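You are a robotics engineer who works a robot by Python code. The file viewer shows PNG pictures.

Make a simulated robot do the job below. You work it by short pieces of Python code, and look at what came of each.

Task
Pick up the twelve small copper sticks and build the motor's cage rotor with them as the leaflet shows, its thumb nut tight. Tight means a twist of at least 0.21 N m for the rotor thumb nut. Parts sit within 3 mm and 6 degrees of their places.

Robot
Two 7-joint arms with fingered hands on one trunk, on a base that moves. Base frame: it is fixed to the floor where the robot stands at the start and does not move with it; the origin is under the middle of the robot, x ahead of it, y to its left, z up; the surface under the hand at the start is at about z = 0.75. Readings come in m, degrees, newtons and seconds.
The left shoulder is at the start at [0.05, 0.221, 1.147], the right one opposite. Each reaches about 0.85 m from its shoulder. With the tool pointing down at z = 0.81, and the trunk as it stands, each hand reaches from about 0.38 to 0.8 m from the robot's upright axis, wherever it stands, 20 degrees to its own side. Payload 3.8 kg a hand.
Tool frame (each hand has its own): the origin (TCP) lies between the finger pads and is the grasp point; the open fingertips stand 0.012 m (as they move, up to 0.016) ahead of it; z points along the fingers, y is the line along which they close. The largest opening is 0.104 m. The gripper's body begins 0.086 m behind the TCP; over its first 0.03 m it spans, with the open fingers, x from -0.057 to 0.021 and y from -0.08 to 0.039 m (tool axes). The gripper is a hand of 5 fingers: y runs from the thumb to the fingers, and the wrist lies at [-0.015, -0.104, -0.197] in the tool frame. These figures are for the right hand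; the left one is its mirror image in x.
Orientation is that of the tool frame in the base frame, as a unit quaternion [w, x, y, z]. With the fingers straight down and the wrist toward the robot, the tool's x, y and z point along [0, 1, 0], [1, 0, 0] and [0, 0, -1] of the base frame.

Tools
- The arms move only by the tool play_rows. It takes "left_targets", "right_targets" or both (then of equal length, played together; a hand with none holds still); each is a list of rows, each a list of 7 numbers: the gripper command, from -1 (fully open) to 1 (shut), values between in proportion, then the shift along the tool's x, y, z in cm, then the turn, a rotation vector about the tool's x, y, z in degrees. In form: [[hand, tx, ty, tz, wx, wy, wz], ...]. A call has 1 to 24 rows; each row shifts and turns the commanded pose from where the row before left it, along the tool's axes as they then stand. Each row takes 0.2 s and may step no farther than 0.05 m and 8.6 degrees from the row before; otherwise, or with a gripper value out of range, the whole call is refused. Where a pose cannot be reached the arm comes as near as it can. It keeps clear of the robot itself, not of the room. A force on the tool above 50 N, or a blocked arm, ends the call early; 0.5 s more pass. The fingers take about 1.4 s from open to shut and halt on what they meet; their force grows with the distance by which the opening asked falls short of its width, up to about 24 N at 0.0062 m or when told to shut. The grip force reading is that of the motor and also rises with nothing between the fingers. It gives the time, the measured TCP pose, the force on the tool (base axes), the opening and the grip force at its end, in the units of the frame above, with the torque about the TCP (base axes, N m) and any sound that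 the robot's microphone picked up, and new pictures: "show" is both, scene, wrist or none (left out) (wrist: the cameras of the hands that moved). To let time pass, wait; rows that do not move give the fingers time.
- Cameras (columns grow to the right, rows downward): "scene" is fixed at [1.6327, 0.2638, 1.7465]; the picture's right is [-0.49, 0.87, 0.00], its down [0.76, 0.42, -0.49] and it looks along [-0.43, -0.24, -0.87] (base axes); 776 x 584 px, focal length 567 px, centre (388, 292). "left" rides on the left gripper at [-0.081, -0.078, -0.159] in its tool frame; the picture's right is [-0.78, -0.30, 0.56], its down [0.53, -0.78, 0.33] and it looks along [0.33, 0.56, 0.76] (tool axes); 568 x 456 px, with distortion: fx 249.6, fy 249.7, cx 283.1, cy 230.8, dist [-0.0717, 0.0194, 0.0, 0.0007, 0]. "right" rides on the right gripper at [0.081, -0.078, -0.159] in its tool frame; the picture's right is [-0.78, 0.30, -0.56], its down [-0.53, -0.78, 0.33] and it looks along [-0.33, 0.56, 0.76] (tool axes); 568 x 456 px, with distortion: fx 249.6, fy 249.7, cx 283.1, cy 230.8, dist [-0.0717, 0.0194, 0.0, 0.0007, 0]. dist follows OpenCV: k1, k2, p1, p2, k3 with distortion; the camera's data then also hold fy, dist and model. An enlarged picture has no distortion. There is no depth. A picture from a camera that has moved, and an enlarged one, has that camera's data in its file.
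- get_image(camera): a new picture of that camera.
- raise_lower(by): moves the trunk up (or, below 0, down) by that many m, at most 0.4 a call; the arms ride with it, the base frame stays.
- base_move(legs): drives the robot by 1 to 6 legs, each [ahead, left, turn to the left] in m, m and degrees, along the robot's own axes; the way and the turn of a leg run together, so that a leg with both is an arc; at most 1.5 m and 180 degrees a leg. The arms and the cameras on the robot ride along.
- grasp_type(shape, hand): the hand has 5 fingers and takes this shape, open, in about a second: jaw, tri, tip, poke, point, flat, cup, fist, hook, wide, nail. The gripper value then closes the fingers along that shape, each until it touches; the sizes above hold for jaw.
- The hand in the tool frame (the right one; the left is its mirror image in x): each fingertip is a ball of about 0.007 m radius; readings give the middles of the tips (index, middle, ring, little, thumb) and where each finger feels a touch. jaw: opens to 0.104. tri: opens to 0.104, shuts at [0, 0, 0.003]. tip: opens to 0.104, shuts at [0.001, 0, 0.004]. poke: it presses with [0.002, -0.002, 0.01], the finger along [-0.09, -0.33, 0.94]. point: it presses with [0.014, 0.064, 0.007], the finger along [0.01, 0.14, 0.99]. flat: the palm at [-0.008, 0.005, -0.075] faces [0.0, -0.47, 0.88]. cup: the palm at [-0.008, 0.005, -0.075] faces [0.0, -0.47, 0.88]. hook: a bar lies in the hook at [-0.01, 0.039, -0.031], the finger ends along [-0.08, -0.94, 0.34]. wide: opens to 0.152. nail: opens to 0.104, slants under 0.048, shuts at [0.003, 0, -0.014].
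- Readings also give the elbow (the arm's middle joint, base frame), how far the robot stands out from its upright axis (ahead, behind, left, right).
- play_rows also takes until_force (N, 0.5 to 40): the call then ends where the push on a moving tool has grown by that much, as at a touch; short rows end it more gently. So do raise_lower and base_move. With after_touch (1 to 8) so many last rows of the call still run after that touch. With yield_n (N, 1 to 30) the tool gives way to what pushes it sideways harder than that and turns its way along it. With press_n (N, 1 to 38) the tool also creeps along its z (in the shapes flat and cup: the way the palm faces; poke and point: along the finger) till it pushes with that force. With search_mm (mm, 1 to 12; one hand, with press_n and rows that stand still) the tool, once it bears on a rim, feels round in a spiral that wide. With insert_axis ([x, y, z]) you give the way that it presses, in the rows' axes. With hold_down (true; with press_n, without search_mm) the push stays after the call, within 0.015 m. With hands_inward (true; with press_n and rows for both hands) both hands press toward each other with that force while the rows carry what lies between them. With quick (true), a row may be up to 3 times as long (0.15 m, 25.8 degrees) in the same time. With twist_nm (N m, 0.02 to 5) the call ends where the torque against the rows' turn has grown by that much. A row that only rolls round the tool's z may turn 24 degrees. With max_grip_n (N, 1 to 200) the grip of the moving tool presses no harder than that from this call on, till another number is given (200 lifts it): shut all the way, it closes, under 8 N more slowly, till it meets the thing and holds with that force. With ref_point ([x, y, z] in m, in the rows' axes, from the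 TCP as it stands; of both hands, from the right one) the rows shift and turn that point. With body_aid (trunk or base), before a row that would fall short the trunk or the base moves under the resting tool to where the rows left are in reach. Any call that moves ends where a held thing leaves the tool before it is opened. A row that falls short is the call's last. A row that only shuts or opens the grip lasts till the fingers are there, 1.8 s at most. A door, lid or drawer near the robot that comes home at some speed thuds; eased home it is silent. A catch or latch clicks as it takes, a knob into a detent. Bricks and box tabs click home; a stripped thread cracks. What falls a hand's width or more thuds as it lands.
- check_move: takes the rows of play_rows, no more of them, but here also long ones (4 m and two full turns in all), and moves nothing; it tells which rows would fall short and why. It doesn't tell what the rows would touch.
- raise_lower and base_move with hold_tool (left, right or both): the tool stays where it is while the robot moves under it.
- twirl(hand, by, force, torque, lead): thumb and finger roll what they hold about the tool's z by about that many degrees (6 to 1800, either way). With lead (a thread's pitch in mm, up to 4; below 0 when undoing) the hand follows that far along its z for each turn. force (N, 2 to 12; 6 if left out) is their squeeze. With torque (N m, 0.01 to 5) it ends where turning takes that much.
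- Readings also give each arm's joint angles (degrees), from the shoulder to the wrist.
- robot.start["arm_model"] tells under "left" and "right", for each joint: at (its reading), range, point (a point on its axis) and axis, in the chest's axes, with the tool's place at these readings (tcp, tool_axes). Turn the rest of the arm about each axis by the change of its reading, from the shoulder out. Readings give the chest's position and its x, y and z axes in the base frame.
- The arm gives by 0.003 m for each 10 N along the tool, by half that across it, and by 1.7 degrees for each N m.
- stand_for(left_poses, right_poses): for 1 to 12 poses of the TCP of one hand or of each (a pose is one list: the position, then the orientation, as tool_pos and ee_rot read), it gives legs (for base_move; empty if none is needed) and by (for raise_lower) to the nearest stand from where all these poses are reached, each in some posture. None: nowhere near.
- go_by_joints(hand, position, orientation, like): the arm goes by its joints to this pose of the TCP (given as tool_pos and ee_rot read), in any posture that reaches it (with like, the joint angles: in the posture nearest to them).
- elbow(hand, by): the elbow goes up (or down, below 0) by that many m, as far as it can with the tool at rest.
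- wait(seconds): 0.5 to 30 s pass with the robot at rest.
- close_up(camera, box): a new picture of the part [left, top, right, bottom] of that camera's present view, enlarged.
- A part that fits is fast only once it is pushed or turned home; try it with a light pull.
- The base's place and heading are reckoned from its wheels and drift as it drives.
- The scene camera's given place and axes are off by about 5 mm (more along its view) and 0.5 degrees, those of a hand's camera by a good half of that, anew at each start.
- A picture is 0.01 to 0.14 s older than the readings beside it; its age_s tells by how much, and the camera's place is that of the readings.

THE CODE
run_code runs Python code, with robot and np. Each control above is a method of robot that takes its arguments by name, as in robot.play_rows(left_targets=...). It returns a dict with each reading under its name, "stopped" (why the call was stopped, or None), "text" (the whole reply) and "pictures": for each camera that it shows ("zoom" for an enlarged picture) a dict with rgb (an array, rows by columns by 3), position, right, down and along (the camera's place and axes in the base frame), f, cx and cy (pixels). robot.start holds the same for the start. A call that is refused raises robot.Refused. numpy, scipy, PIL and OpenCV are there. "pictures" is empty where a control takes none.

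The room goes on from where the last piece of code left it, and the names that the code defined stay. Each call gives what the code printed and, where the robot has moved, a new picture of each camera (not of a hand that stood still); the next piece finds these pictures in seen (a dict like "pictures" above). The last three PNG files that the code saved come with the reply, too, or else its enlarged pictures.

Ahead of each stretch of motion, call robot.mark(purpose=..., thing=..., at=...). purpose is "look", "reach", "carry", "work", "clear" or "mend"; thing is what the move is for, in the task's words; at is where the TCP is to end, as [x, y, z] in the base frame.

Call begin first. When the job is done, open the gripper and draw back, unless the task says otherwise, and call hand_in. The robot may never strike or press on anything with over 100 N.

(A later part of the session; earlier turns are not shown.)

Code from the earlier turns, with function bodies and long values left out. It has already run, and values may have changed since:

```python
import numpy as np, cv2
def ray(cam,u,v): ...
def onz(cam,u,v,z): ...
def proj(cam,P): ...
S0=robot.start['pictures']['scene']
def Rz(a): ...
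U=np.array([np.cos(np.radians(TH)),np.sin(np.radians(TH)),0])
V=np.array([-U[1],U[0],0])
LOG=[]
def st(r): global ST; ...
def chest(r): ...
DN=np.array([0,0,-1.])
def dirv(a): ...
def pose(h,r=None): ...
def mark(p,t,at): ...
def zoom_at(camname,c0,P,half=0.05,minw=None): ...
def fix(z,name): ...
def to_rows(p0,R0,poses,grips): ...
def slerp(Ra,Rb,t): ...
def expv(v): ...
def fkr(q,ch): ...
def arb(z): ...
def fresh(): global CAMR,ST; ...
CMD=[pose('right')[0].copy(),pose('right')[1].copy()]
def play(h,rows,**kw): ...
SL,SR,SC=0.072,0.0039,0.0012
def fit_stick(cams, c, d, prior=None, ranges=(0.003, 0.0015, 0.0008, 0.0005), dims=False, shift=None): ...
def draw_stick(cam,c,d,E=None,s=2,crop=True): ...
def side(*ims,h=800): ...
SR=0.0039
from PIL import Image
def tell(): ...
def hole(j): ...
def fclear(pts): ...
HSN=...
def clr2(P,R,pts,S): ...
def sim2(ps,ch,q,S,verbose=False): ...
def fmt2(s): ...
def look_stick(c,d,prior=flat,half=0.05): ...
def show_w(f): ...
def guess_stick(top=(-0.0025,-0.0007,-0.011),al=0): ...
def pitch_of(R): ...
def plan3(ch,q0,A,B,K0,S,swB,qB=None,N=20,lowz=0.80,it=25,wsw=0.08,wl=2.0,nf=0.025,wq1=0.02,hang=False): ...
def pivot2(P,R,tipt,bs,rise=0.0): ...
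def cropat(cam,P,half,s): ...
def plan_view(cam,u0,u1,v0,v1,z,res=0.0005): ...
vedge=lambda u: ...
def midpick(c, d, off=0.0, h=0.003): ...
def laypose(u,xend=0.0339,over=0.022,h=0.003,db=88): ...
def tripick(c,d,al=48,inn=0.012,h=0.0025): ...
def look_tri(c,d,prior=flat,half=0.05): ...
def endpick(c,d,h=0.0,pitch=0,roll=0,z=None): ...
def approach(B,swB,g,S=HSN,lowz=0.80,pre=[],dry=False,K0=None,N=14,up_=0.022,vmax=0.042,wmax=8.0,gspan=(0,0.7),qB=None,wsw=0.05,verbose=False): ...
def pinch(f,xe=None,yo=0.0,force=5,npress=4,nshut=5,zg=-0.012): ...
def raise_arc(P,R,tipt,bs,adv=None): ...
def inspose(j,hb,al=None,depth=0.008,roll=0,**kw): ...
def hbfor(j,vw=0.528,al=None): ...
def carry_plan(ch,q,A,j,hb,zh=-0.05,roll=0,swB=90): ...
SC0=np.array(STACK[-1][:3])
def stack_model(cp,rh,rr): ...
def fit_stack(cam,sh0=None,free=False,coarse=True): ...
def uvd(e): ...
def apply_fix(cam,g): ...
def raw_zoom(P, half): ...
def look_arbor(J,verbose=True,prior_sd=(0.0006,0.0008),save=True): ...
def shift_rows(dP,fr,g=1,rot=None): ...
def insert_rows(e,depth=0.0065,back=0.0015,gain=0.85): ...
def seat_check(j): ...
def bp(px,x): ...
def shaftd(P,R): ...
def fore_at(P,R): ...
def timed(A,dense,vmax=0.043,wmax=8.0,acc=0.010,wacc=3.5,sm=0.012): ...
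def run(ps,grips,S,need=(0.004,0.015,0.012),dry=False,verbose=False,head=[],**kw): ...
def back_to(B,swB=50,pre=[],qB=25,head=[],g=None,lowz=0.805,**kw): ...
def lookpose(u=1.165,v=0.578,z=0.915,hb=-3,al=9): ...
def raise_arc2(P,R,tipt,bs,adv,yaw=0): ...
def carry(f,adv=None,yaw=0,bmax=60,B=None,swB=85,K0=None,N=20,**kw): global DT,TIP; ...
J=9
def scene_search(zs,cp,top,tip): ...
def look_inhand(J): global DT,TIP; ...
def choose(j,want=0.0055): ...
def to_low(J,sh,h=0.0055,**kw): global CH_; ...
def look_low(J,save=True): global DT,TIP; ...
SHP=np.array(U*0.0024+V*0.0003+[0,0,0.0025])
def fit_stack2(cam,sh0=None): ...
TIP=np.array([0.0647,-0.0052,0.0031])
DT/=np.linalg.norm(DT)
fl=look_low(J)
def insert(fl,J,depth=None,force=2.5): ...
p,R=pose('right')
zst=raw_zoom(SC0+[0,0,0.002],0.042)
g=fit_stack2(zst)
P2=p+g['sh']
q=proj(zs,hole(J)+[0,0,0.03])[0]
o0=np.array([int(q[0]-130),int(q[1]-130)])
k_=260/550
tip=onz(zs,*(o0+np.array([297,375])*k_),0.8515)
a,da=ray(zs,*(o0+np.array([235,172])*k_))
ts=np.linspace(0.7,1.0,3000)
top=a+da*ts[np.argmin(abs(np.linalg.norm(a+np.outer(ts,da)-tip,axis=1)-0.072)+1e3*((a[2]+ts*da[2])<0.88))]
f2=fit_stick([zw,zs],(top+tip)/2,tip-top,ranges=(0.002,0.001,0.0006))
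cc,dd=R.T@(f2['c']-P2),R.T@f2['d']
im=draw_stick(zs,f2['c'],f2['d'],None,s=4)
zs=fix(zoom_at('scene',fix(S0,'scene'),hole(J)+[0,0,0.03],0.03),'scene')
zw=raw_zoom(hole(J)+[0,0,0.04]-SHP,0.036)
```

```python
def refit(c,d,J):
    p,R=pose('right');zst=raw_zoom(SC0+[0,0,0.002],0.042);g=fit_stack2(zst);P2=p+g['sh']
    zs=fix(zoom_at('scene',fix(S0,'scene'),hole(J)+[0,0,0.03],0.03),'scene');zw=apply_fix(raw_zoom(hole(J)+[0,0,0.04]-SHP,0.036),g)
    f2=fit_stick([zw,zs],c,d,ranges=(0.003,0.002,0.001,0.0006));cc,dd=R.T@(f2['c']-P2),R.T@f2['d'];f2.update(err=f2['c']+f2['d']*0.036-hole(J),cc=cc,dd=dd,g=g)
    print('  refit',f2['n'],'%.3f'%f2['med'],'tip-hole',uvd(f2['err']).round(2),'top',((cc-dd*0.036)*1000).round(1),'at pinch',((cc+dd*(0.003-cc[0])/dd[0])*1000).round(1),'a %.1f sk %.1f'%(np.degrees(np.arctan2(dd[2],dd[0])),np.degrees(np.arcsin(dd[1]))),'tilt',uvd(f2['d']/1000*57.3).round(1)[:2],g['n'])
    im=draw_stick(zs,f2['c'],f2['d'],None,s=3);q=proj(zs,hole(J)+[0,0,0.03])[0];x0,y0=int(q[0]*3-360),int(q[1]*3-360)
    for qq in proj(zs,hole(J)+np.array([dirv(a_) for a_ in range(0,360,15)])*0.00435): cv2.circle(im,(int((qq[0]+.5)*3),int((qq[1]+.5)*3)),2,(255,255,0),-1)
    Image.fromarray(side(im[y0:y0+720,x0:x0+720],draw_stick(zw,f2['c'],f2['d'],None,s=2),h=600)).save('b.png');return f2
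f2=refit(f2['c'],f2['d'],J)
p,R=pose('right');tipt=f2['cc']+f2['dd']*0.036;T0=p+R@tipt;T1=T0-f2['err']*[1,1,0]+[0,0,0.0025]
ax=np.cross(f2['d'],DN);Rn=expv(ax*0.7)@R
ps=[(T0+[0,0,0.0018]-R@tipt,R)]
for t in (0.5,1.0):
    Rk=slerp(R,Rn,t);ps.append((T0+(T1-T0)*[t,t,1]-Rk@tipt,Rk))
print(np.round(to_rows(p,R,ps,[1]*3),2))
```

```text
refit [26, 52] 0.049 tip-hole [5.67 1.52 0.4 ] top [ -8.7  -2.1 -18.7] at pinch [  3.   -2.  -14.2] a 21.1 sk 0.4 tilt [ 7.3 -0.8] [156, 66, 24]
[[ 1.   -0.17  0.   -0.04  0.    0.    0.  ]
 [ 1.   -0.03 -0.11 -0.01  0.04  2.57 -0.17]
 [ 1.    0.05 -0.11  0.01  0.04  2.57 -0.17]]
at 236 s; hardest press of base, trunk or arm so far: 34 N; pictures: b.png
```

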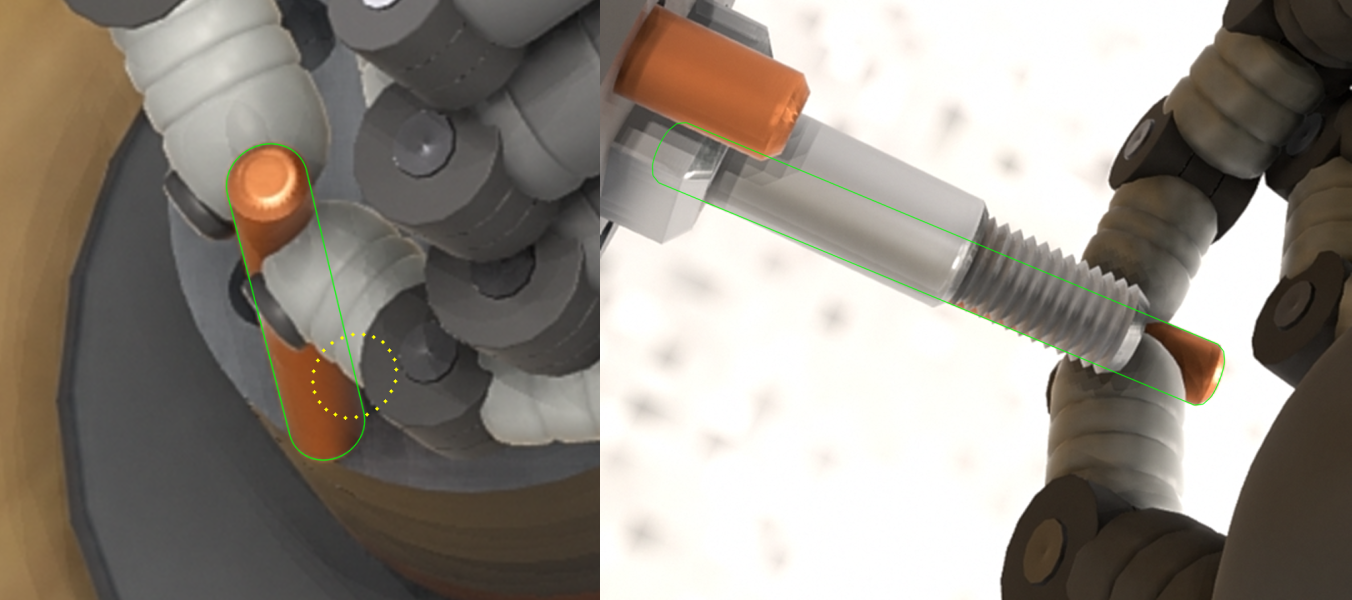

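```python
import inspect
f2=refit(f2['c'],f2['d'],9)
print(to_rows(p,R,ps,[1]*3))
print(ST['text'] if 'text' in ST else ST)
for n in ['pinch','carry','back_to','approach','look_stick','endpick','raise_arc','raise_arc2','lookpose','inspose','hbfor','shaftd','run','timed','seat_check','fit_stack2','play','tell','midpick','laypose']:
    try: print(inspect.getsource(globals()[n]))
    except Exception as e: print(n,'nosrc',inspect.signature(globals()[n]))
```

```text
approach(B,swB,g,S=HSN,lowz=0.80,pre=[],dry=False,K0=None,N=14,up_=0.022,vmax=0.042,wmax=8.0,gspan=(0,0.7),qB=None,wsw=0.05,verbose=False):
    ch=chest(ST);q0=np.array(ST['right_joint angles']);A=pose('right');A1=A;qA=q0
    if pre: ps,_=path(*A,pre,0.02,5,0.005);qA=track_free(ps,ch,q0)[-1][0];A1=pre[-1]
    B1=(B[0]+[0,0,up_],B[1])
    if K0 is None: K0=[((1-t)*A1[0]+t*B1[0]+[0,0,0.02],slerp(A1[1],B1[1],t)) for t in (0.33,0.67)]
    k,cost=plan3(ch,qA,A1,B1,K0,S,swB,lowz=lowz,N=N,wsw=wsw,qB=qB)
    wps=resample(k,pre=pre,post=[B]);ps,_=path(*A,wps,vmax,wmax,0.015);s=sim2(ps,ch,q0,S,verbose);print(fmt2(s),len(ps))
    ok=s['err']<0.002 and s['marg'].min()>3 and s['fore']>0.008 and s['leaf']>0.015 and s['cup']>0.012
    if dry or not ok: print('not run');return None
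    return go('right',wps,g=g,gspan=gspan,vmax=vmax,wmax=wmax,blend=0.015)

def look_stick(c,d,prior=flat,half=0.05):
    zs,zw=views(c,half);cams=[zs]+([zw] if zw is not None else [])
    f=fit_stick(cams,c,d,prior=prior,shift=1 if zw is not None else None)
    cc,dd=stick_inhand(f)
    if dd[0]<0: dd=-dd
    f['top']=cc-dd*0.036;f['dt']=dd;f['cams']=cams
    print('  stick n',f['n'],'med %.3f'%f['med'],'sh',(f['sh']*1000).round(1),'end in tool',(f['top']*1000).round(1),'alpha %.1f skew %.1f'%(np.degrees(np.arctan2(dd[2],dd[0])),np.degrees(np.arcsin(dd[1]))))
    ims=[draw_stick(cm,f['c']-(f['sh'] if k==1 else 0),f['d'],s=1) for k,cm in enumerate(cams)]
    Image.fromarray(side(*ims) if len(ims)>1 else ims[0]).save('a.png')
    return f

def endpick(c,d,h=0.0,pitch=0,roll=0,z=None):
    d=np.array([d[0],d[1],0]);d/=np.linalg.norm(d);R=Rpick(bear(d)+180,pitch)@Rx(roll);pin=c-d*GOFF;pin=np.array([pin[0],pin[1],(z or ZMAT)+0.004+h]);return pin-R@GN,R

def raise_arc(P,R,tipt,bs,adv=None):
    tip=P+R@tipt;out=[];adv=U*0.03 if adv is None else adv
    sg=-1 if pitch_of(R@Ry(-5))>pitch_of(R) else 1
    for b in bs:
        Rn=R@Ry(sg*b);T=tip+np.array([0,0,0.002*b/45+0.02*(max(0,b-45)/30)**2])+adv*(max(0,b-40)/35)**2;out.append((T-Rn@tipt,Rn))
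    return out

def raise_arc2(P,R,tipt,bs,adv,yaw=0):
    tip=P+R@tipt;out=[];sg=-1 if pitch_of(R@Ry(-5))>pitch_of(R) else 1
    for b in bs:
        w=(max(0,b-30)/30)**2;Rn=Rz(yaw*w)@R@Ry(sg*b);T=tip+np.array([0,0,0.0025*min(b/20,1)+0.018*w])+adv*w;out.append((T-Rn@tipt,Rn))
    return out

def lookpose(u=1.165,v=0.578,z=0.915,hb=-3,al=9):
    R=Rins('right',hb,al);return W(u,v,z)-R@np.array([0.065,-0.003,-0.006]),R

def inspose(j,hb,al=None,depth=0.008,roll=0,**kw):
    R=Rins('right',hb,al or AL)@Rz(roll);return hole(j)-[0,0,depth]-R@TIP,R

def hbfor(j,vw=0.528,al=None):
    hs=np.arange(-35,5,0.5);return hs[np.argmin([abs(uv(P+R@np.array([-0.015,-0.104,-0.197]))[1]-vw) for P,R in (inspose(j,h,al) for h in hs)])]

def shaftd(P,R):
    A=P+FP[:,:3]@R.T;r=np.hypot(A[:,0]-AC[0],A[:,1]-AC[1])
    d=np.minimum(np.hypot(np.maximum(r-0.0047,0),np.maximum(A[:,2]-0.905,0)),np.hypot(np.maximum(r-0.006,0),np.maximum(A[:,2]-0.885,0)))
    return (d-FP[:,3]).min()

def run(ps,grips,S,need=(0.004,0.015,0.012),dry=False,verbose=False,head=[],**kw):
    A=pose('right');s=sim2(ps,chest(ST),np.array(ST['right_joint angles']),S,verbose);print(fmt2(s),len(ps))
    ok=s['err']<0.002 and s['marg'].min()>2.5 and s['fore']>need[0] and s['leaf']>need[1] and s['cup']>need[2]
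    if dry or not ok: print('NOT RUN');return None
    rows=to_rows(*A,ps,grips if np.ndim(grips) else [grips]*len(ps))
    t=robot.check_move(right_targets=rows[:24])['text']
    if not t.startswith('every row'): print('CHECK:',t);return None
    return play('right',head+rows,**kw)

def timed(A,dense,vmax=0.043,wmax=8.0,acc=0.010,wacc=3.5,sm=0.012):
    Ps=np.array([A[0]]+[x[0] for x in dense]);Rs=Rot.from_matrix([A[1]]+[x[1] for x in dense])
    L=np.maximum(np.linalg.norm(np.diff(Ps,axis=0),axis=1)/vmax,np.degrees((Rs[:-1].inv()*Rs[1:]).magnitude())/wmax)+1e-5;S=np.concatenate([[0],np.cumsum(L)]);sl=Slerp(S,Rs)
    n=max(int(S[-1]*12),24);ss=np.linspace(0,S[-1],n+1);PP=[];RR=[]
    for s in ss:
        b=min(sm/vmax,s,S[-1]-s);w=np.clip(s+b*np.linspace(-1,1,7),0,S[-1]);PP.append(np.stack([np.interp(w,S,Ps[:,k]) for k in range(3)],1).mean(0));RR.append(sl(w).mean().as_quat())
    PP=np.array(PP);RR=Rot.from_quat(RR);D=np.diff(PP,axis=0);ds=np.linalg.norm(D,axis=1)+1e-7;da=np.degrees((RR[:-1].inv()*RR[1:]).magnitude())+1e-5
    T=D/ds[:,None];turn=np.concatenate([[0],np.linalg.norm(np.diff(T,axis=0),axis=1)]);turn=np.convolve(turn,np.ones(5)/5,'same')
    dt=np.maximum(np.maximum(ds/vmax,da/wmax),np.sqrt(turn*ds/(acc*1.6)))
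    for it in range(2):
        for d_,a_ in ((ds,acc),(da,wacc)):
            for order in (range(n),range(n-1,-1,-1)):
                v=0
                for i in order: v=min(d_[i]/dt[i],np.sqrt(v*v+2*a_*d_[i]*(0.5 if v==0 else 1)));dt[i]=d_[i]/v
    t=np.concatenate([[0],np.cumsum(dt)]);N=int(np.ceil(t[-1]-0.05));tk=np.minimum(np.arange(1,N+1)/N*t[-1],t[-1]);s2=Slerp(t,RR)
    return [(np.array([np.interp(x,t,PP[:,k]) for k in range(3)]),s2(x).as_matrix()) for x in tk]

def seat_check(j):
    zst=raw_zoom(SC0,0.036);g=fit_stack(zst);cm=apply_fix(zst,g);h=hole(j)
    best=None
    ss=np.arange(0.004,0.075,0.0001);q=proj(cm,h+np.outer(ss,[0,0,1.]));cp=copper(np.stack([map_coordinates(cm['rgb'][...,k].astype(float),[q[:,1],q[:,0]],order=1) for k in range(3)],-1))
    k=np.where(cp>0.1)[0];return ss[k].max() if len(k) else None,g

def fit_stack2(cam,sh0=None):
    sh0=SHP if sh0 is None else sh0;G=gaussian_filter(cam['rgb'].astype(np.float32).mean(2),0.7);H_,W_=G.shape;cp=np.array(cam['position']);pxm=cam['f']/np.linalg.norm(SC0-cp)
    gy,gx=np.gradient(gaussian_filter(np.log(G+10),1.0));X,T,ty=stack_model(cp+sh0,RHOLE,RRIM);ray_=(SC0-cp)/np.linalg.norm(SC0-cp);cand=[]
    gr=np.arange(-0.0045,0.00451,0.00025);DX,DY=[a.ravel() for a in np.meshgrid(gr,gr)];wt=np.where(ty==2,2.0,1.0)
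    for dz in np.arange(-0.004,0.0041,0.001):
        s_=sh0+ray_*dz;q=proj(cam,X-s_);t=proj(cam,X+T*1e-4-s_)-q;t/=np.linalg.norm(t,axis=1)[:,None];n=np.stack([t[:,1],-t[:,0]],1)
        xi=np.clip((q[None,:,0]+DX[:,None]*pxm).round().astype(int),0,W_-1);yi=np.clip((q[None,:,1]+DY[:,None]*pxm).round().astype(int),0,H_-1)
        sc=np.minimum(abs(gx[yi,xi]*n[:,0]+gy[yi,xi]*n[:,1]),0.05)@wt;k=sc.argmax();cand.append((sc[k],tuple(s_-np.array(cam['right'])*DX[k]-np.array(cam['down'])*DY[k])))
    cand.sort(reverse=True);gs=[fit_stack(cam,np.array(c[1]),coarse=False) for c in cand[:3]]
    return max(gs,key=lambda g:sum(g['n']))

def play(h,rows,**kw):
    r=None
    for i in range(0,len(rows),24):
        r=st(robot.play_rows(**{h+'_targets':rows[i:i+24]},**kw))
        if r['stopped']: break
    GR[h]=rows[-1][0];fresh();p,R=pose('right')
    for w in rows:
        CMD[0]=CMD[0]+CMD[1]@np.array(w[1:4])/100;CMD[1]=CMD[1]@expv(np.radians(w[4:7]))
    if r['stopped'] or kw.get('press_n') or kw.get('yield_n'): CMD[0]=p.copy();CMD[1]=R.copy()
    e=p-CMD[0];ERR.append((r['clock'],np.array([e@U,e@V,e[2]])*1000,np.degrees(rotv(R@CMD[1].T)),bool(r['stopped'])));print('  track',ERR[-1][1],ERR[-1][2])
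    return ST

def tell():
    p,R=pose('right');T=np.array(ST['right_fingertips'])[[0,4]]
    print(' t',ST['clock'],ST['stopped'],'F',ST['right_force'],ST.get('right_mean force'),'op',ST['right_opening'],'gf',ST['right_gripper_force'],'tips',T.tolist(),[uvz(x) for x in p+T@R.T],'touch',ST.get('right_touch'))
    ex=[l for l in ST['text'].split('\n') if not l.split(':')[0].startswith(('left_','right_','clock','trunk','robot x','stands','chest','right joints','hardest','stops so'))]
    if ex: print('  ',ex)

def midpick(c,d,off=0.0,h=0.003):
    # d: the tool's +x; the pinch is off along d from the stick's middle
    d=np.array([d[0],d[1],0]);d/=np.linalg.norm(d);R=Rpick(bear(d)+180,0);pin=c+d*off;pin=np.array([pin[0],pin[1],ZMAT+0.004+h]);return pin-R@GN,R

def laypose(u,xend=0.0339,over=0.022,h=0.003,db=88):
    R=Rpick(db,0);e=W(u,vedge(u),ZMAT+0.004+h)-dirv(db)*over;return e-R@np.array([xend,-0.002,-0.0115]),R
at 236 s; hardest press of base, trunk or arm so far: 34 N; pictures: b.png
```

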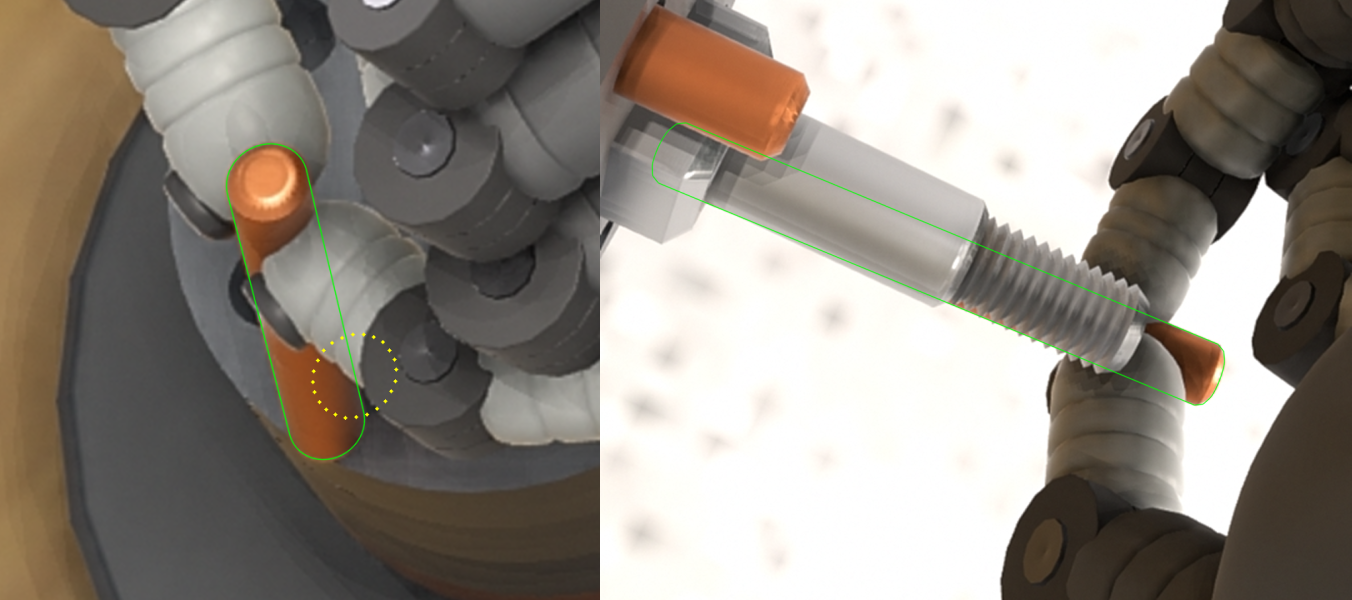

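```python
print(f2['err'],f2['cc'],f2['dd'])
print(np.round(to_rows(p,R,ps,[1]*3),3))
print(ST['text'][:2500])
```

```text
[0.0058 0.0005 0.0004] [ 0.0249 -0.0018 -0.0058] [0.9333 0.0069 0.359 ]
[[ 1.    -0.175  0.    -0.043  0.     0.     0.   ]
 [ 1.    -0.031 -0.105 -0.012  0.044  2.567 -0.17 ]
 [ 1.     0.049 -0.106  0.007  0.044  2.567 -0.17 ]]
clock: 235.8
left_tool_pos: [0.5272, -0.8155, 1.04]
left_ee_rot: [0.001, -0.588, 0.809, -0.001]
left_force: [0.4, -0.5, 0.3]
left_mean force: [0.01, -0.12, 0.1]
left_ft_torque: [0.01, 0.0, 0.03]
left_opening: 0.1037
left_gripper_force: 0.0
left_shape: jaw
left_fingertips: [[-0.0057, 0.0587, 0.0031], [0.0111, 0.0594, 0.0033], [0.0285, 0.0599, -0.0006], [0.043, 0.0565, -0.0187], [-0.0002, -0.059, 0.0015]]
left_joint angles: [47.7, 42.5, -24.5, 120.3, 41.6, -101.5, 38.2]
left_elbow: [0.7432, -1.0964, 1.0426]
right_tool_pos: [1.576, -0.0361, 0.9061]
right_ee_rot: [0.608, 0.133, 0.776, -0.103]
right_force: [0.3, -0.1, -0.4]
right_mean force: [-0.59, 0.51, 1.34]
right_ft_torque: [-0.06, 0.0, 0.01]
right_opening: 0.0
right_gripper_force: 3.7
right_shape: nail
right_fingertips: [[0.0041, 0.0048, -0.013], [-0.0076, -0.0017, -0.0573], [-0.0253, -0.005, -0.0643], [-0.0367, -0.0058, -0.0689], [0.0016, -0.0108, -0.0154]]
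right_touch: [[0.0039, 0.0023, -0.0124], -, -, -, [0.0057, -0.0049, -0.0102]]
right_joint angles: [36.3, 91.3, -143.4, 47.6, 80.9, -40.9, 63.2]
right_elbow: [1.2049, -0.2758, 1.1704]
trunk travel left (down, up): [-0.265, 0.192]
robot x, y, heading: [1.0662, -0.7726, 161.9]
stands out: [0.577, 0.377, 0.488, 0.91]
chest position: [1.0685, -0.7725, 1.1927]
chest axes: [[-0.9465, 0.3074, -0.0979], [-0.3089, -0.9511, -0.0001], [-0.0931, 0.0301, 0.9952]]
hardest press of base, trunk or arm so far: 34 N
stops so far: 2
at 236 s; hardest press of base, trunk or arm so far: 34 N; pictures: none, as the robot has not moved
```

```python
mark('mend','copper stick back over its hole',ps[-1][0])
play('right',to_rows(p,R,ps,[1]*3));tell()
p_,R_=pose('right');c=p_+f2['g']['sh']+R_@f2['cc'];d=R_@f2['dd']
f2=refit(c,d,9)
```

```text
track [ 2.4755 -0.6337 -0.8927] [-0.2615 -0.3476  0.1525]
 t 236.9 None F [-0.7, 0.6, -0.5] None op 0.0 gf 4.7 tips [[0.0044, 0.0035, -0.0141], [0.0018, -0.0077, -0.015]] [array([1.264 , 0.5876, 0.9071]), array([1.2621, 0.5765, 0.91  ])] touch [[0.0037, 0.0019, -0.0141], None, None, None, [0.0028, -0.005, -0.0155]]
  refit [66, 40] 0.043 tip-hole [ 3.31 -6.09  0.88] top [ -5.9  -2.  -21. ] at pinch [  3.   -2.7 -16.7] a 26.1 sk -4.3 tilt [ 6.5 -6. ] [180, 74, 24]
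at 237 s; hardest press of base, trunk or arm so far: 34 N; pictures: scene, right, b.png
```

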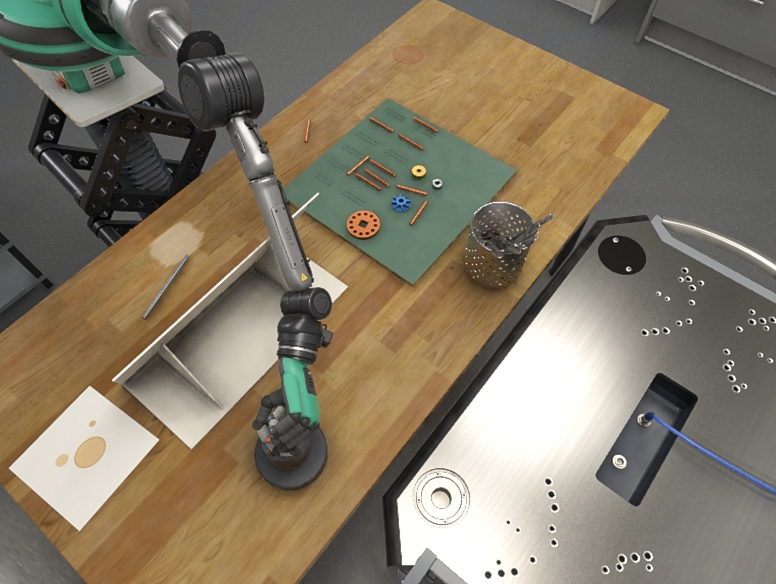

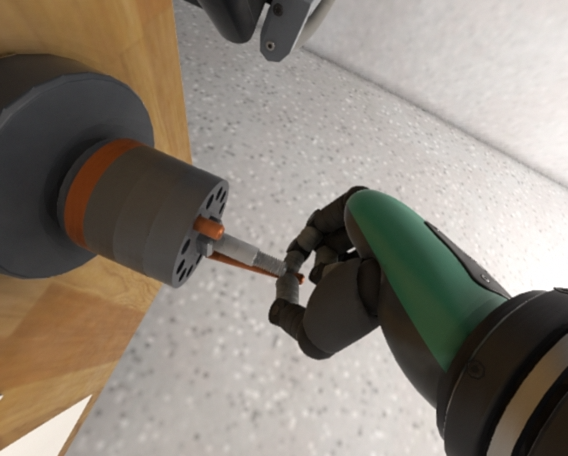

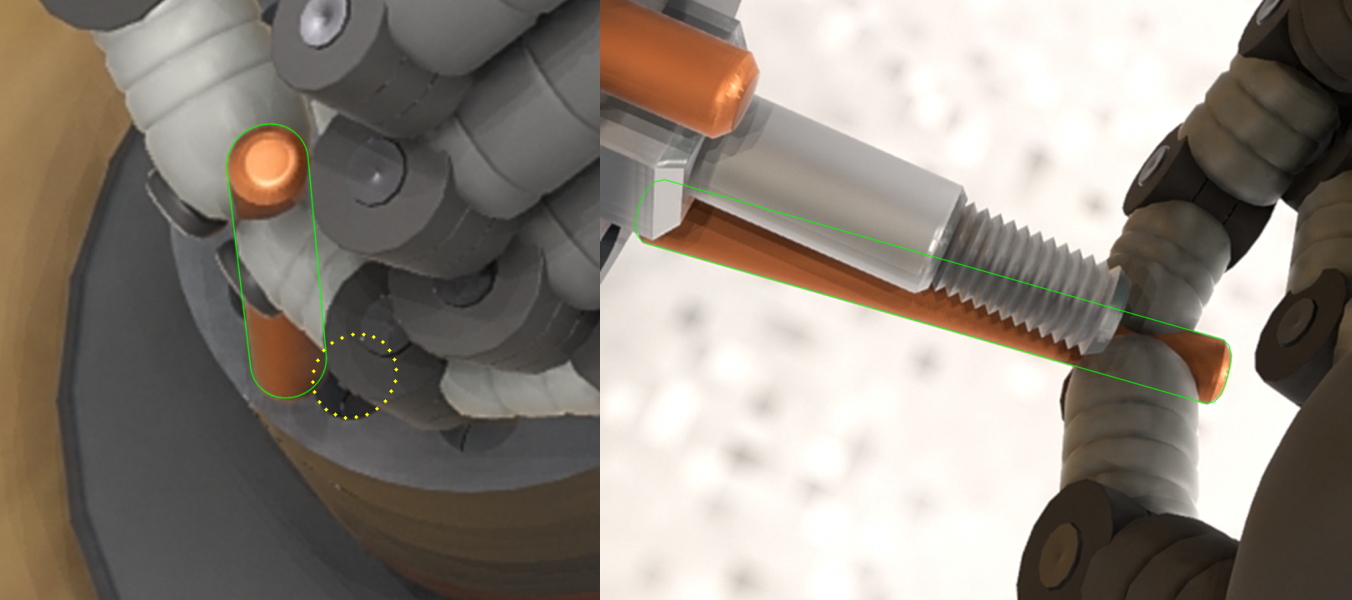

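```python
def upright(f2,J,h=0.003,tu=0.0,tv=0.0,dry=False,lift=0.003,n=3,hb_add=0):
    global TIP,DT
    p,R=pose('right');TIP=f2['cc']+f2['dd']*0.036;DT=f2['dd'];sh=f2['g']['sh']
    d=R@DT;dn=-np.array([0,0,1.])+U*np.tan(np.radians(tu))+V*np.tan(np.radians(tv));dn/=np.linalg.norm(dn)
    ax=np.cross(d,dn);Rn=Rz(hb_add)@expv(ax/np.linalg.norm(ax)*np.arcsin(np.linalg.norm(ax)))@R
    Pn=hole(J)+[0,0,h]-sh-Rn@TIP
    print(' move',uvd(Pn-p),'shaft gap now %.4f then %.4f, 5 deep %.4f'%(shaftd(p+sh,R),shaftd(Pn+sh,Rn),shaftd(Pn+sh-[0,0,h+0.005],Rn)))
    p1=p+[0,0,lift];ps=([(p1,R)] if lift else [])+[((1-t)*p1+t*Pn,slerp(R,Rn,t)) for t in {2:(0.6,1),3:(0.35,0.75,1)}[n]]
    s=sim2(ps,chest(ST),np.array(ST['right_joint angles']),HSN,False);print(fmt2(s))
    return p,R,ps
for tu,tv in ((0,0),(2,-1),(3,-2)):
    p,R,ps=upright(f2,9,h=0.004,tu=tu,tv=tv)
```

```text
move [ 3.3594 -0.0253  1.9431] shaft gap now 0.0109 then 0.0155, 5 deep 0.0127
q[  32  100 -134   55   73  -34   75] sw 108 err0.000 marg 12(j3) dq  4 fore0.024 leaf0.055 cup0.265 arb0.008 low0.863
 move [1.3385 0.9987 2.474 ] shaft gap now 0.0109 then 0.0135, 5 deep 0.0103
q[  32   99 -134   55   74  -36   73] sw 108 err0.000 marg 12(j3) dq  4 fore0.024 leaf0.058 cup0.265 arb0.008 low0.863
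 move [0.3228 2.0105 2.689 ] shaft gap now 0.0109 then 0.0124, 5 deep 0.0090
q[  32   98 -134   54   75  -36   70] sw 109 err0.000 marg 12(j3) dq  3 fore0.024 leaf0.061 cup0.265 arb0.008 low0.863
at 237 s; hardest press of base, trunk or arm so far: 34 N; pictures: none, as the robot has not moved
```

```python
p,R,ps=upright(f2,9,h=0.004,tu=1,tv=-0.5)
mark('mend','copper stick back over its hole',ps[-1][0])
play('right',to_rows(p,R,ps,[1]*len(ps)));tell()
p_,R_=pose('right');c=p_+f2['g']['sh']+R_@f2['cc'];d=R_@f2['dd']
f2=refit(c,d,9)
```

```text
move [2.3512 0.4857 2.2197] shaft gap now 0.0109 then 0.0145, 5 deep 0.0115
q[  32  100 -134   55   73  -35   74] sw 108 err0.000 marg 12(j3) dq  4 fore0.024 leaf0.056 cup0.265 arb0.008 low0.863
  track [ 0.9186 -0.9677 -0.0222] [-0.2225 -0.1739  0.0597]
 t 238.2 None F [0.2, 0.3, -0.4] None op 0.0 gf 4.9 tips [[0.005, 0.0026, -0.013], [0.0018, -0.008, -0.0159]] [array([1.2655, 0.5866, 0.9111]), array([1.2624, 0.5762, 0.9145])] touch [[0.0051, 0.0015, -0.0139], None, None, None, [0.0031, -0.0048, -0.0137]]
  refit [82, 9] 0.012 tip-hole [-4.15 -7.11  5.14] top [ -5.9  -0.  -20.5] at pinch [  3.   -2.1 -16.6] a 23.6 sk -11.8 tilt [-2.9 -7.4] [184, 72, 23]
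at 238 s; hardest press of base, trunk or arm so far: 34 N; pictures: scene, right, b.png
```

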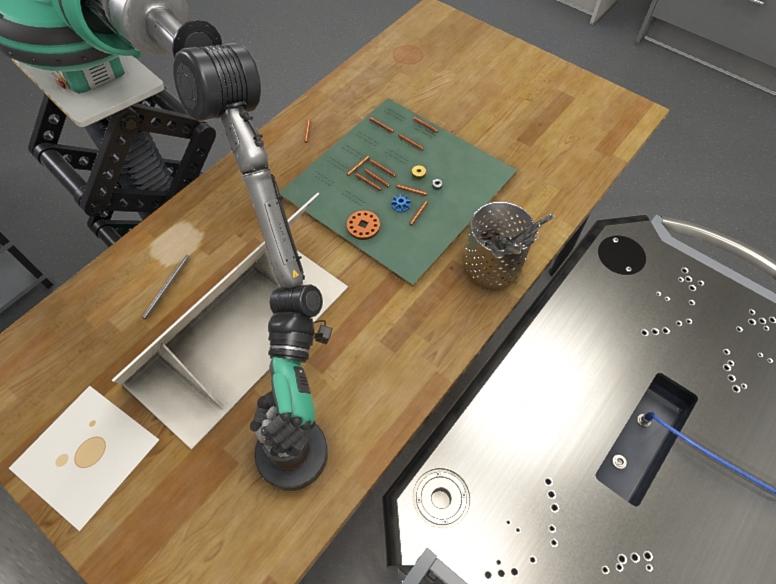

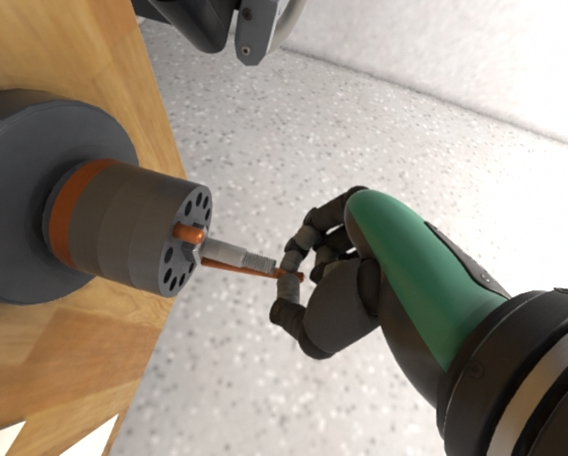

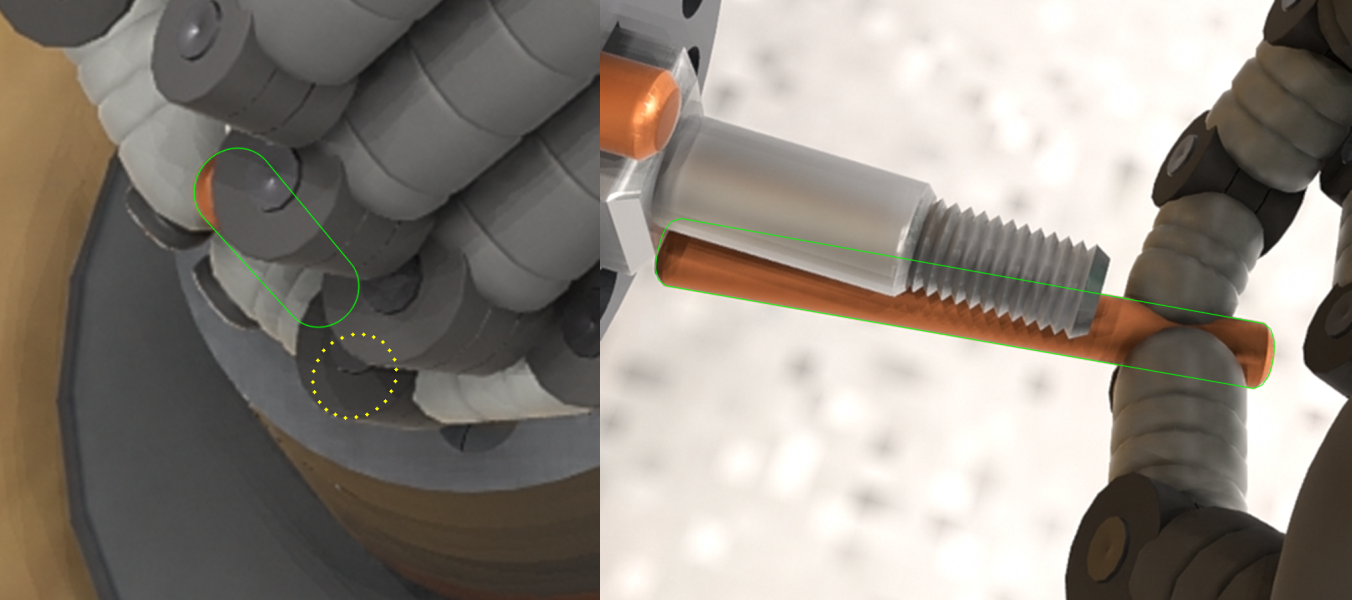

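```python
TRUE=[]
def logtrue(g):
    p,R=pose('right');e=p+g['sh']-CMD[0];TRUE.append((ST['clock'],uvd(e)));print('  true-cmd',uvd(e).round(2),'sh',uvd(g['sh']).round(2))
logtrue(f2['g']);print(g.keys() if isinstance(g,dict) else '', f2['g'].keys())
for tu,tv,ha in ((0,-4,0),(0,-2,0),(2,-4,0),(2,-4,-5),(-2,-5,0)):
    print(tu,tv,ha);p,R,ps=upright(f2,8,h=0.002,tu=tu,tv=tv,lift=0,hb_add=ha)
```

```text
true-cmd [ 3.89 -0.61  3.46] sh [2.97 0.36 3.48]
dict_keys(['sh', 'rv', 'rh', 'rr', 'n', 'med', 'cam', 'E', 'X']) dict_keys(['sh', 'rv', 'rh', 'rr', 'n', 'med', 'cam', 'E', 'X'])
0 -4 0
 move [-0.6626 -9.8433 -1.8838] shaft gap now 0.0147 then 0.0163, 5 deep 0.0148
q[  22   99 -125   60   66  -39   85] sw 110 err0.000 marg 20(j3) dq  4 fore0.015 leaf0.045 cup0.278 arb0.009 low0.864
0 -2 0
 move [ -0.6626 -11.9027  -1.7758] shaft gap now 0.0147 then 0.0172, 5 deep 0.0159
q[  22   99 -125   61   64  -41   89] sw 110 err0.000 marg 21(j3) dq  6 fore0.011 leaf0.042 cup0.278 arb0.009 low0.862
2 -4 0
 move [-2.715  -9.7883 -1.3426] shaft gap now 0.0147 then 0.0146, 5 deep 0.0130
q[  22   98 -125   60   65  -42   85] sw 110 err0.000 marg 21(j3) dq  4 fore0.011 leaf0.046 cup0.276 arb0.008 low0.858
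2 -4 -5
 move [ -2.4084 -11.0754  -1.3426] shaft gap now 0.0147 then 0.0142, 5 deep 0.0127
q[  23   96 -127   54   76  -43   76] sw 111 err0.000 marg 20(j3) dq  4 fore0.015 leaf0.057 cup0.263 arb0.008 low0.858
-2 -5 0
 move [ 1.3667 -8.8809 -2.5755] shaft gap now 0.0147 then 0.0175, 5 deep 0.0162
q[  22  100 -126   59   69  -36   83] sw 111 err0.000 marg 20(j3) dq  3 fore0.020 leaf0.046 cup0.279 arb0.010 low0.870
at 238 s; hardest press of base, trunk or arm so far: 34 N; pictures: none, as the robot has not moved
```

```python
J=8
p,R,ps=upright(f2,J,h=0.0022,tu=-0.5,tv=-4.5,lift=0,hb_add=-2)
mark('mend','copper stick over its hole',ps[-1][0])
play('right',to_rows(p,R,ps,[1]*len(ps)));tell()
p_,R_=pose('right');c=p_+f2['g']['sh']+R_@f2['cc'];d=R_@f2['dd']
f2=refit(c,d,J);logtrue(f2['g'])
```

```text
move [-0.0029 -9.9456 -1.8683] shaft gap now 0.0147 then 0.0164, 5 deep 0.0150
q[  23   98 -126   58   72  -39   80] sw 110 err0.000 marg 20(j3) dq  2 fore0.019 leaf0.051 cup0.275 arb0.009 low0.866
  track [ 1.5117 -0.8703  0.9142] [-0.071  -0.0893 -0.1963]
 t 239.3 None F [-0.2, -0.3, -0.8] None op 0.0 gf 5.3 tips [[0.005, 0.0026, -0.013], [0.0018, -0.008, -0.0159]] [array([1.2663, 0.5772, 0.9099]), array([1.2626, 0.5667, 0.9126])] touch [[0.0048, 0.0014, -0.0134], None, None, None, [0.0029, -0.005, -0.0143]]
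  refit [122, 8] 0.022 tip-hole [-2.02 -0.21  3.09] top [ -5.8   1.  -20.7] at pinch [  3.   -1.1 -17.1] a 22.7 sk -12.5 tilt [-1.8 -4.8] [181, 68, 26]
  true-cmd [ 3.3  -1.47  4.17] sh [ 1.79 -0.6   3.25]
at 239 s; hardest press of base, trunk or arm so far: 34 N; pictures: scene, right, b.png
```

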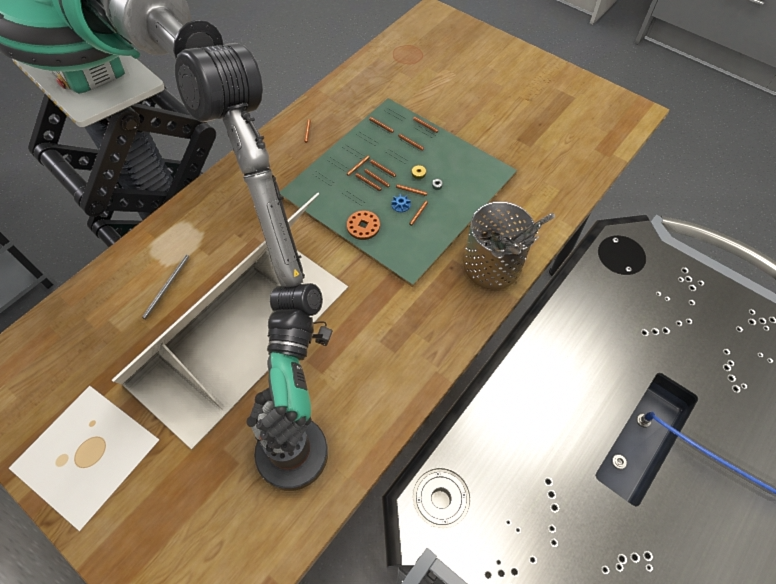

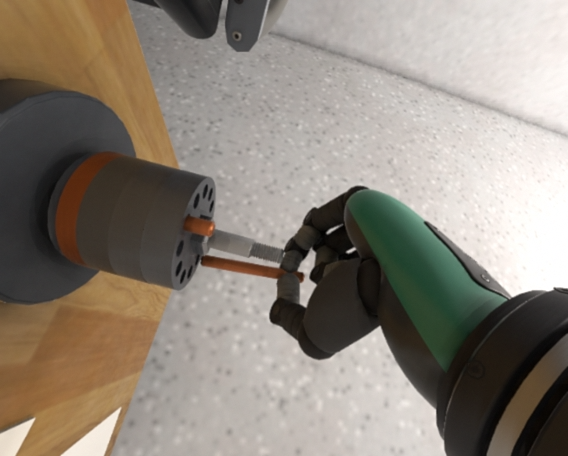

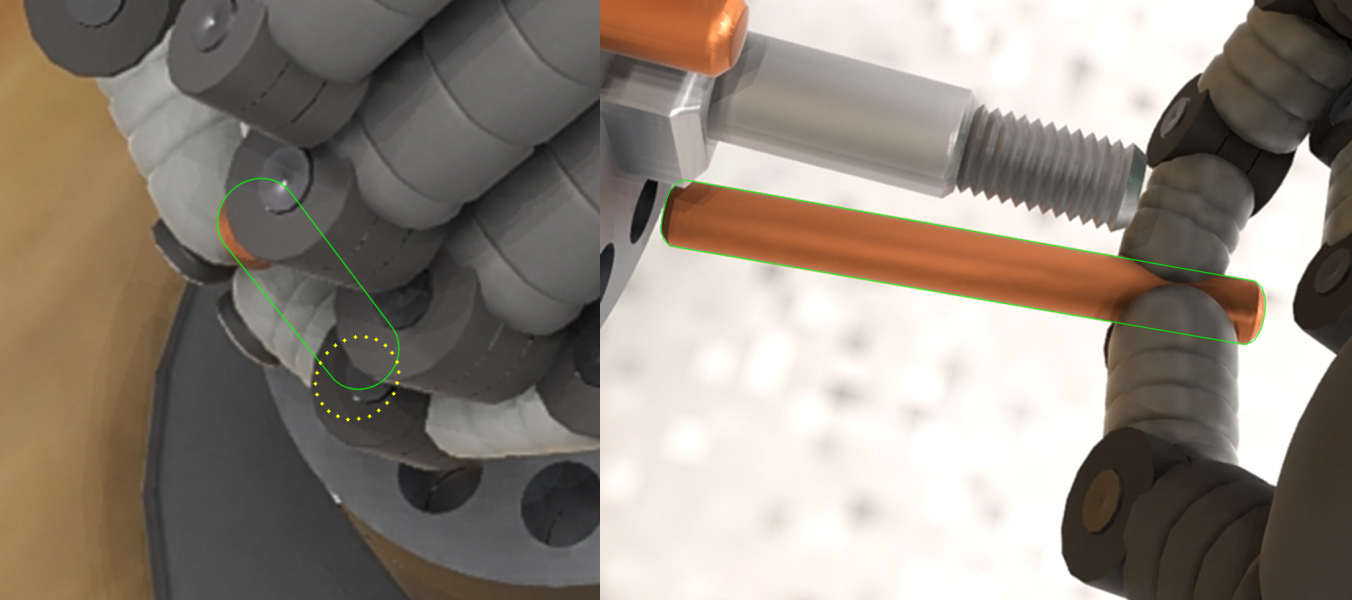

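```python
p,R=pose('right');g=f2['g']
zs=fix(zoom_at('scene',fix(S0,'scene'),hole(J)+[0,0,0.05],0.03),'scene')
zw=apply_fix(raw_zoom(hole(J)+[0,0,0.038]-SHP,0.042),g)
zt=apply_fix(raw_zoom(hole(J)+[0,0,0.008]-SHP,0.02),g)
print(SL,SR,g['rv'],g['med'])
for cams,dims in (([zw,zs],False),([zw],False),([zw,zs],True),([zw,zt,zs],False)):
    for du in (-0.002,0.002):
        d0=f2['d']+U*du/0.072;c0=f2['c']+U*du/2
        f=fit_stick(cams,c0,d0,ranges=(0.0015,0.001,0.0006,0.0004),dims=dims)
        print(len(cams),dims,du,f['n'],'%.3f'%f['med'],'tip',uvd(f['c']+f['d']*f['dims'][0]/2-hole(J)).round(2) if f['dims'][0]>0.05 else uvd(f['c']+f['d']*0.036-hole(J)).round(2),'top',uvd(f['c']-f['d']*0.036-hole(J)).round(2),f['dims']*1000)
im=draw_stick(zt,f['c'],f['d'],None,s=2)
for qq in proj(zt,hole(J)+np.array([dirv(a_) for a_ in range(0,360,15)])*0.00435): cv2.circle(im,(int((qq[0]+.5)*2),int((qq[1]+.5)*2)),2,(255,255,0),-1)
Image.fromarray(im).save('b.png')
```

```text
0.072 0.0039 [ 0.0012 -0.0012  0.002 ] 0.02280276822396292
2 False -0.002 [122, 8] 0.017 tip [-1.89 -0.17  3.09] top [ 0.22  5.89 74.8 ] [72.   3.9]
2 False 0.002 [122, 8] 0.017 tip [-1.89 -0.17  3.09] top [ 0.21  5.89 74.8 ] [72.   3.9]
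1 False -0.002 [122] 0.016 tip [-2.44 -0.28  3.19] top [ 0.68  5.99 74.85] [72.   3.9]
1 False 0.002 [122] 0.016 tip [-2.44 -0.27  3.19] top [ 0.68  5.99 74.85] [72.   3.9]
2 True -0.002 [125, 8] 0.025 tip [-4.65 -0.7   3.61] top [ 0.34  5.91 74.93] [71.6019  3.8698]
2 True 0.002 [125, 8] 0.025 tip [-4.61 -0.69  3.6 ] top [ 0.34  5.91 74.93] [71.6066  3.8701]
3 False -0.002 [122, 73, 8] 0.021 tip [-2.14 -0.22  3.12] top [ 0.23  5.89 74.82] [72.   3.9]
3 False 0.002 [122, 73, 8] 0.022 tip [-2.14 -0.22  3.12] top [ 0.23  5.89 74.82] [72.   3.9]
at 239 s; hardest press of base, trunk or arm so far: 34 N; pictures: b.png
```

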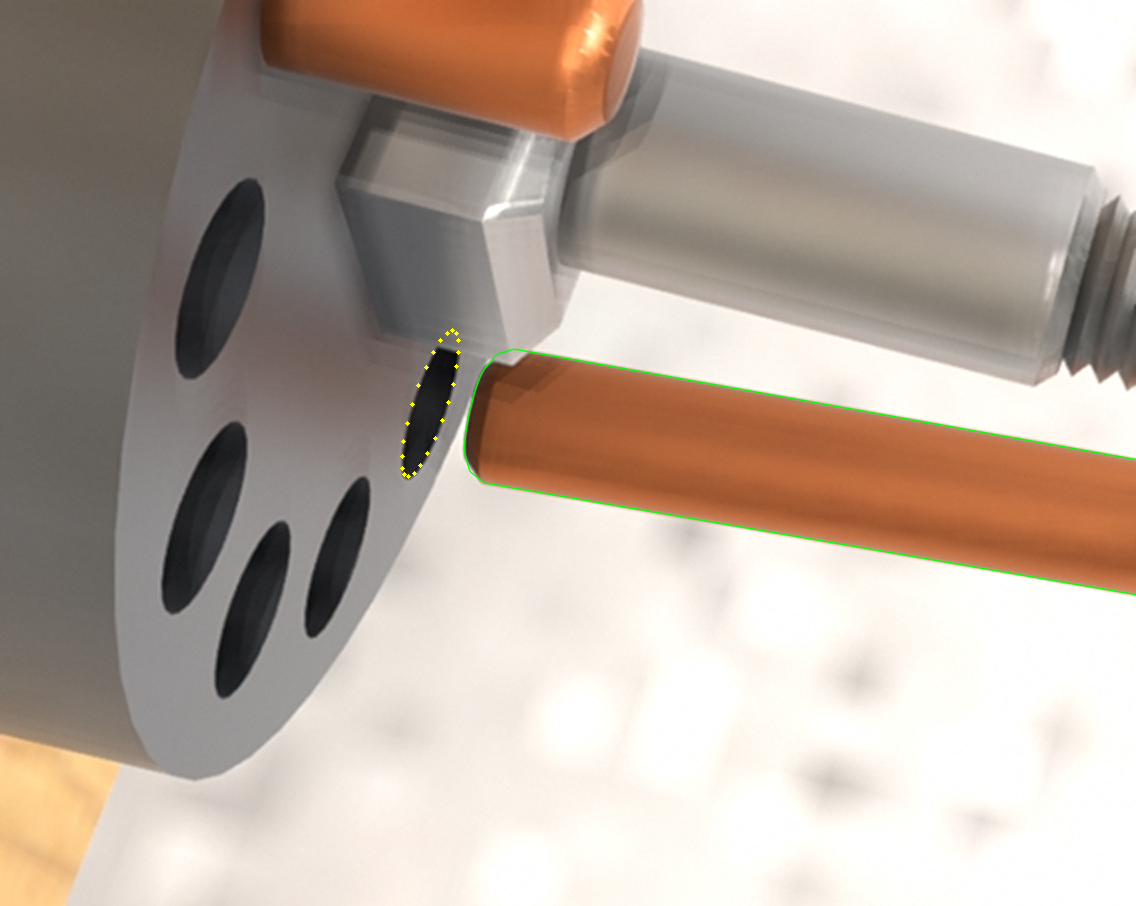

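```python
for tu,tv,ha in ((3.5,-5.5,-2),(3.5,-6,0),(4,-6,-3)):
    print(tu,tv,ha);p,R,ps=upright(f2,8,h=0.002,tu=tu,tv=tv,lift=0,hb_add=ha)
```

```text
3.5 -5.5 -2
 move [-3.2346  0.5524  0.3234] shaft gap now 0.0165 then 0.0128, 5 deep 0.0112
q[  22   94 -127   53   75  -44   76] sw 111 err0.000 marg 20(j3) dq  2 fore0.010 leaf0.055 cup0.261 arb0.008 low0.851
3.5 -6 0
 move [-3.3687  1.5372  0.2843] shaft gap now 0.0165 then 0.0127, 5 deep 0.0111
q[  22   96 -126   55   71  -44   78] sw 111 err0.000 marg 21(j3) dq  2 fore0.009 leaf0.054 cup0.266 arb0.008 low0.851
4 -6 -3
 move [-3.6594  0.8705  0.3973] shaft gap now 0.0165 then 0.0121, 5 deep 0.0104
q[  22   93 -127   51   78  -45   73] sw 112 err0.000 marg 20(j3) dq  3 fore0.010 leaf0.057 cup0.258 arb0.007 low0.849
at 239 s; hardest press of base, trunk or arm so far: 34 N; pictures: none, as the robot has not moved
```

```python
p,R,ps=upright(f2,8,h=0.0018,tu=3.5,tv=-5.5,lift=0,hb_add=-2,n=2)
mark('mend','copper stick over its hole',ps[-1][0])
play('right',to_rows(p,R,ps,[1]*len(ps)));tell()
p_,R_=pose('right');c=p_+f2['g']['sh']+R_@f2['cc'];d=R_@f2['dd']
f2=refit(c,d,J);logtrue(f2['g'])
```

```text
move [-3.2346  0.5524  0.1234] shaft gap now 0.0165 then 0.0127, 5 deep 0.0112
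q[  22   94 -127   53   75  -44   76] sw 111 err0.000 marg 20(j3) dq  3 fore0.010 leaf0.058 cup0.261 arb0.008 low0.850
  track [ 2.4216 -0.6535  1.367 ] [-0.1428 -0.1973 -0.1417]
 t 240.2 None F [-0.1, -0.2, -1.1] None op 0.0 gf 4.8 tips [[0.0033, 0.0031, -0.013], [0.0032, -0.0075, -0.0159]] [array([1.2646, 0.5785, 0.9108]), array([1.2596, 0.5687, 0.9104])] touch [[0.0041, 0.0016, -0.0124], None, None, None, [0.0044, -0.0052, -0.0144]]
  refit [115, 16] 0.030 tip-hole [-0.51  3.23  0.33] top [ -5.6  -0.8 -19.9] at pinch [  3.   -2.3 -16.5] a 21.6 sk -9.2 tilt [ 3.1 -2.2] [172, 69, 28]
  true-cmd [ 2.63 -0.66  3.76] sh [ 0.21 -0.01  2.39]
at 240 s; hardest press of base, trunk or arm so far: 34 N; pictures: scene, right, b.png
```

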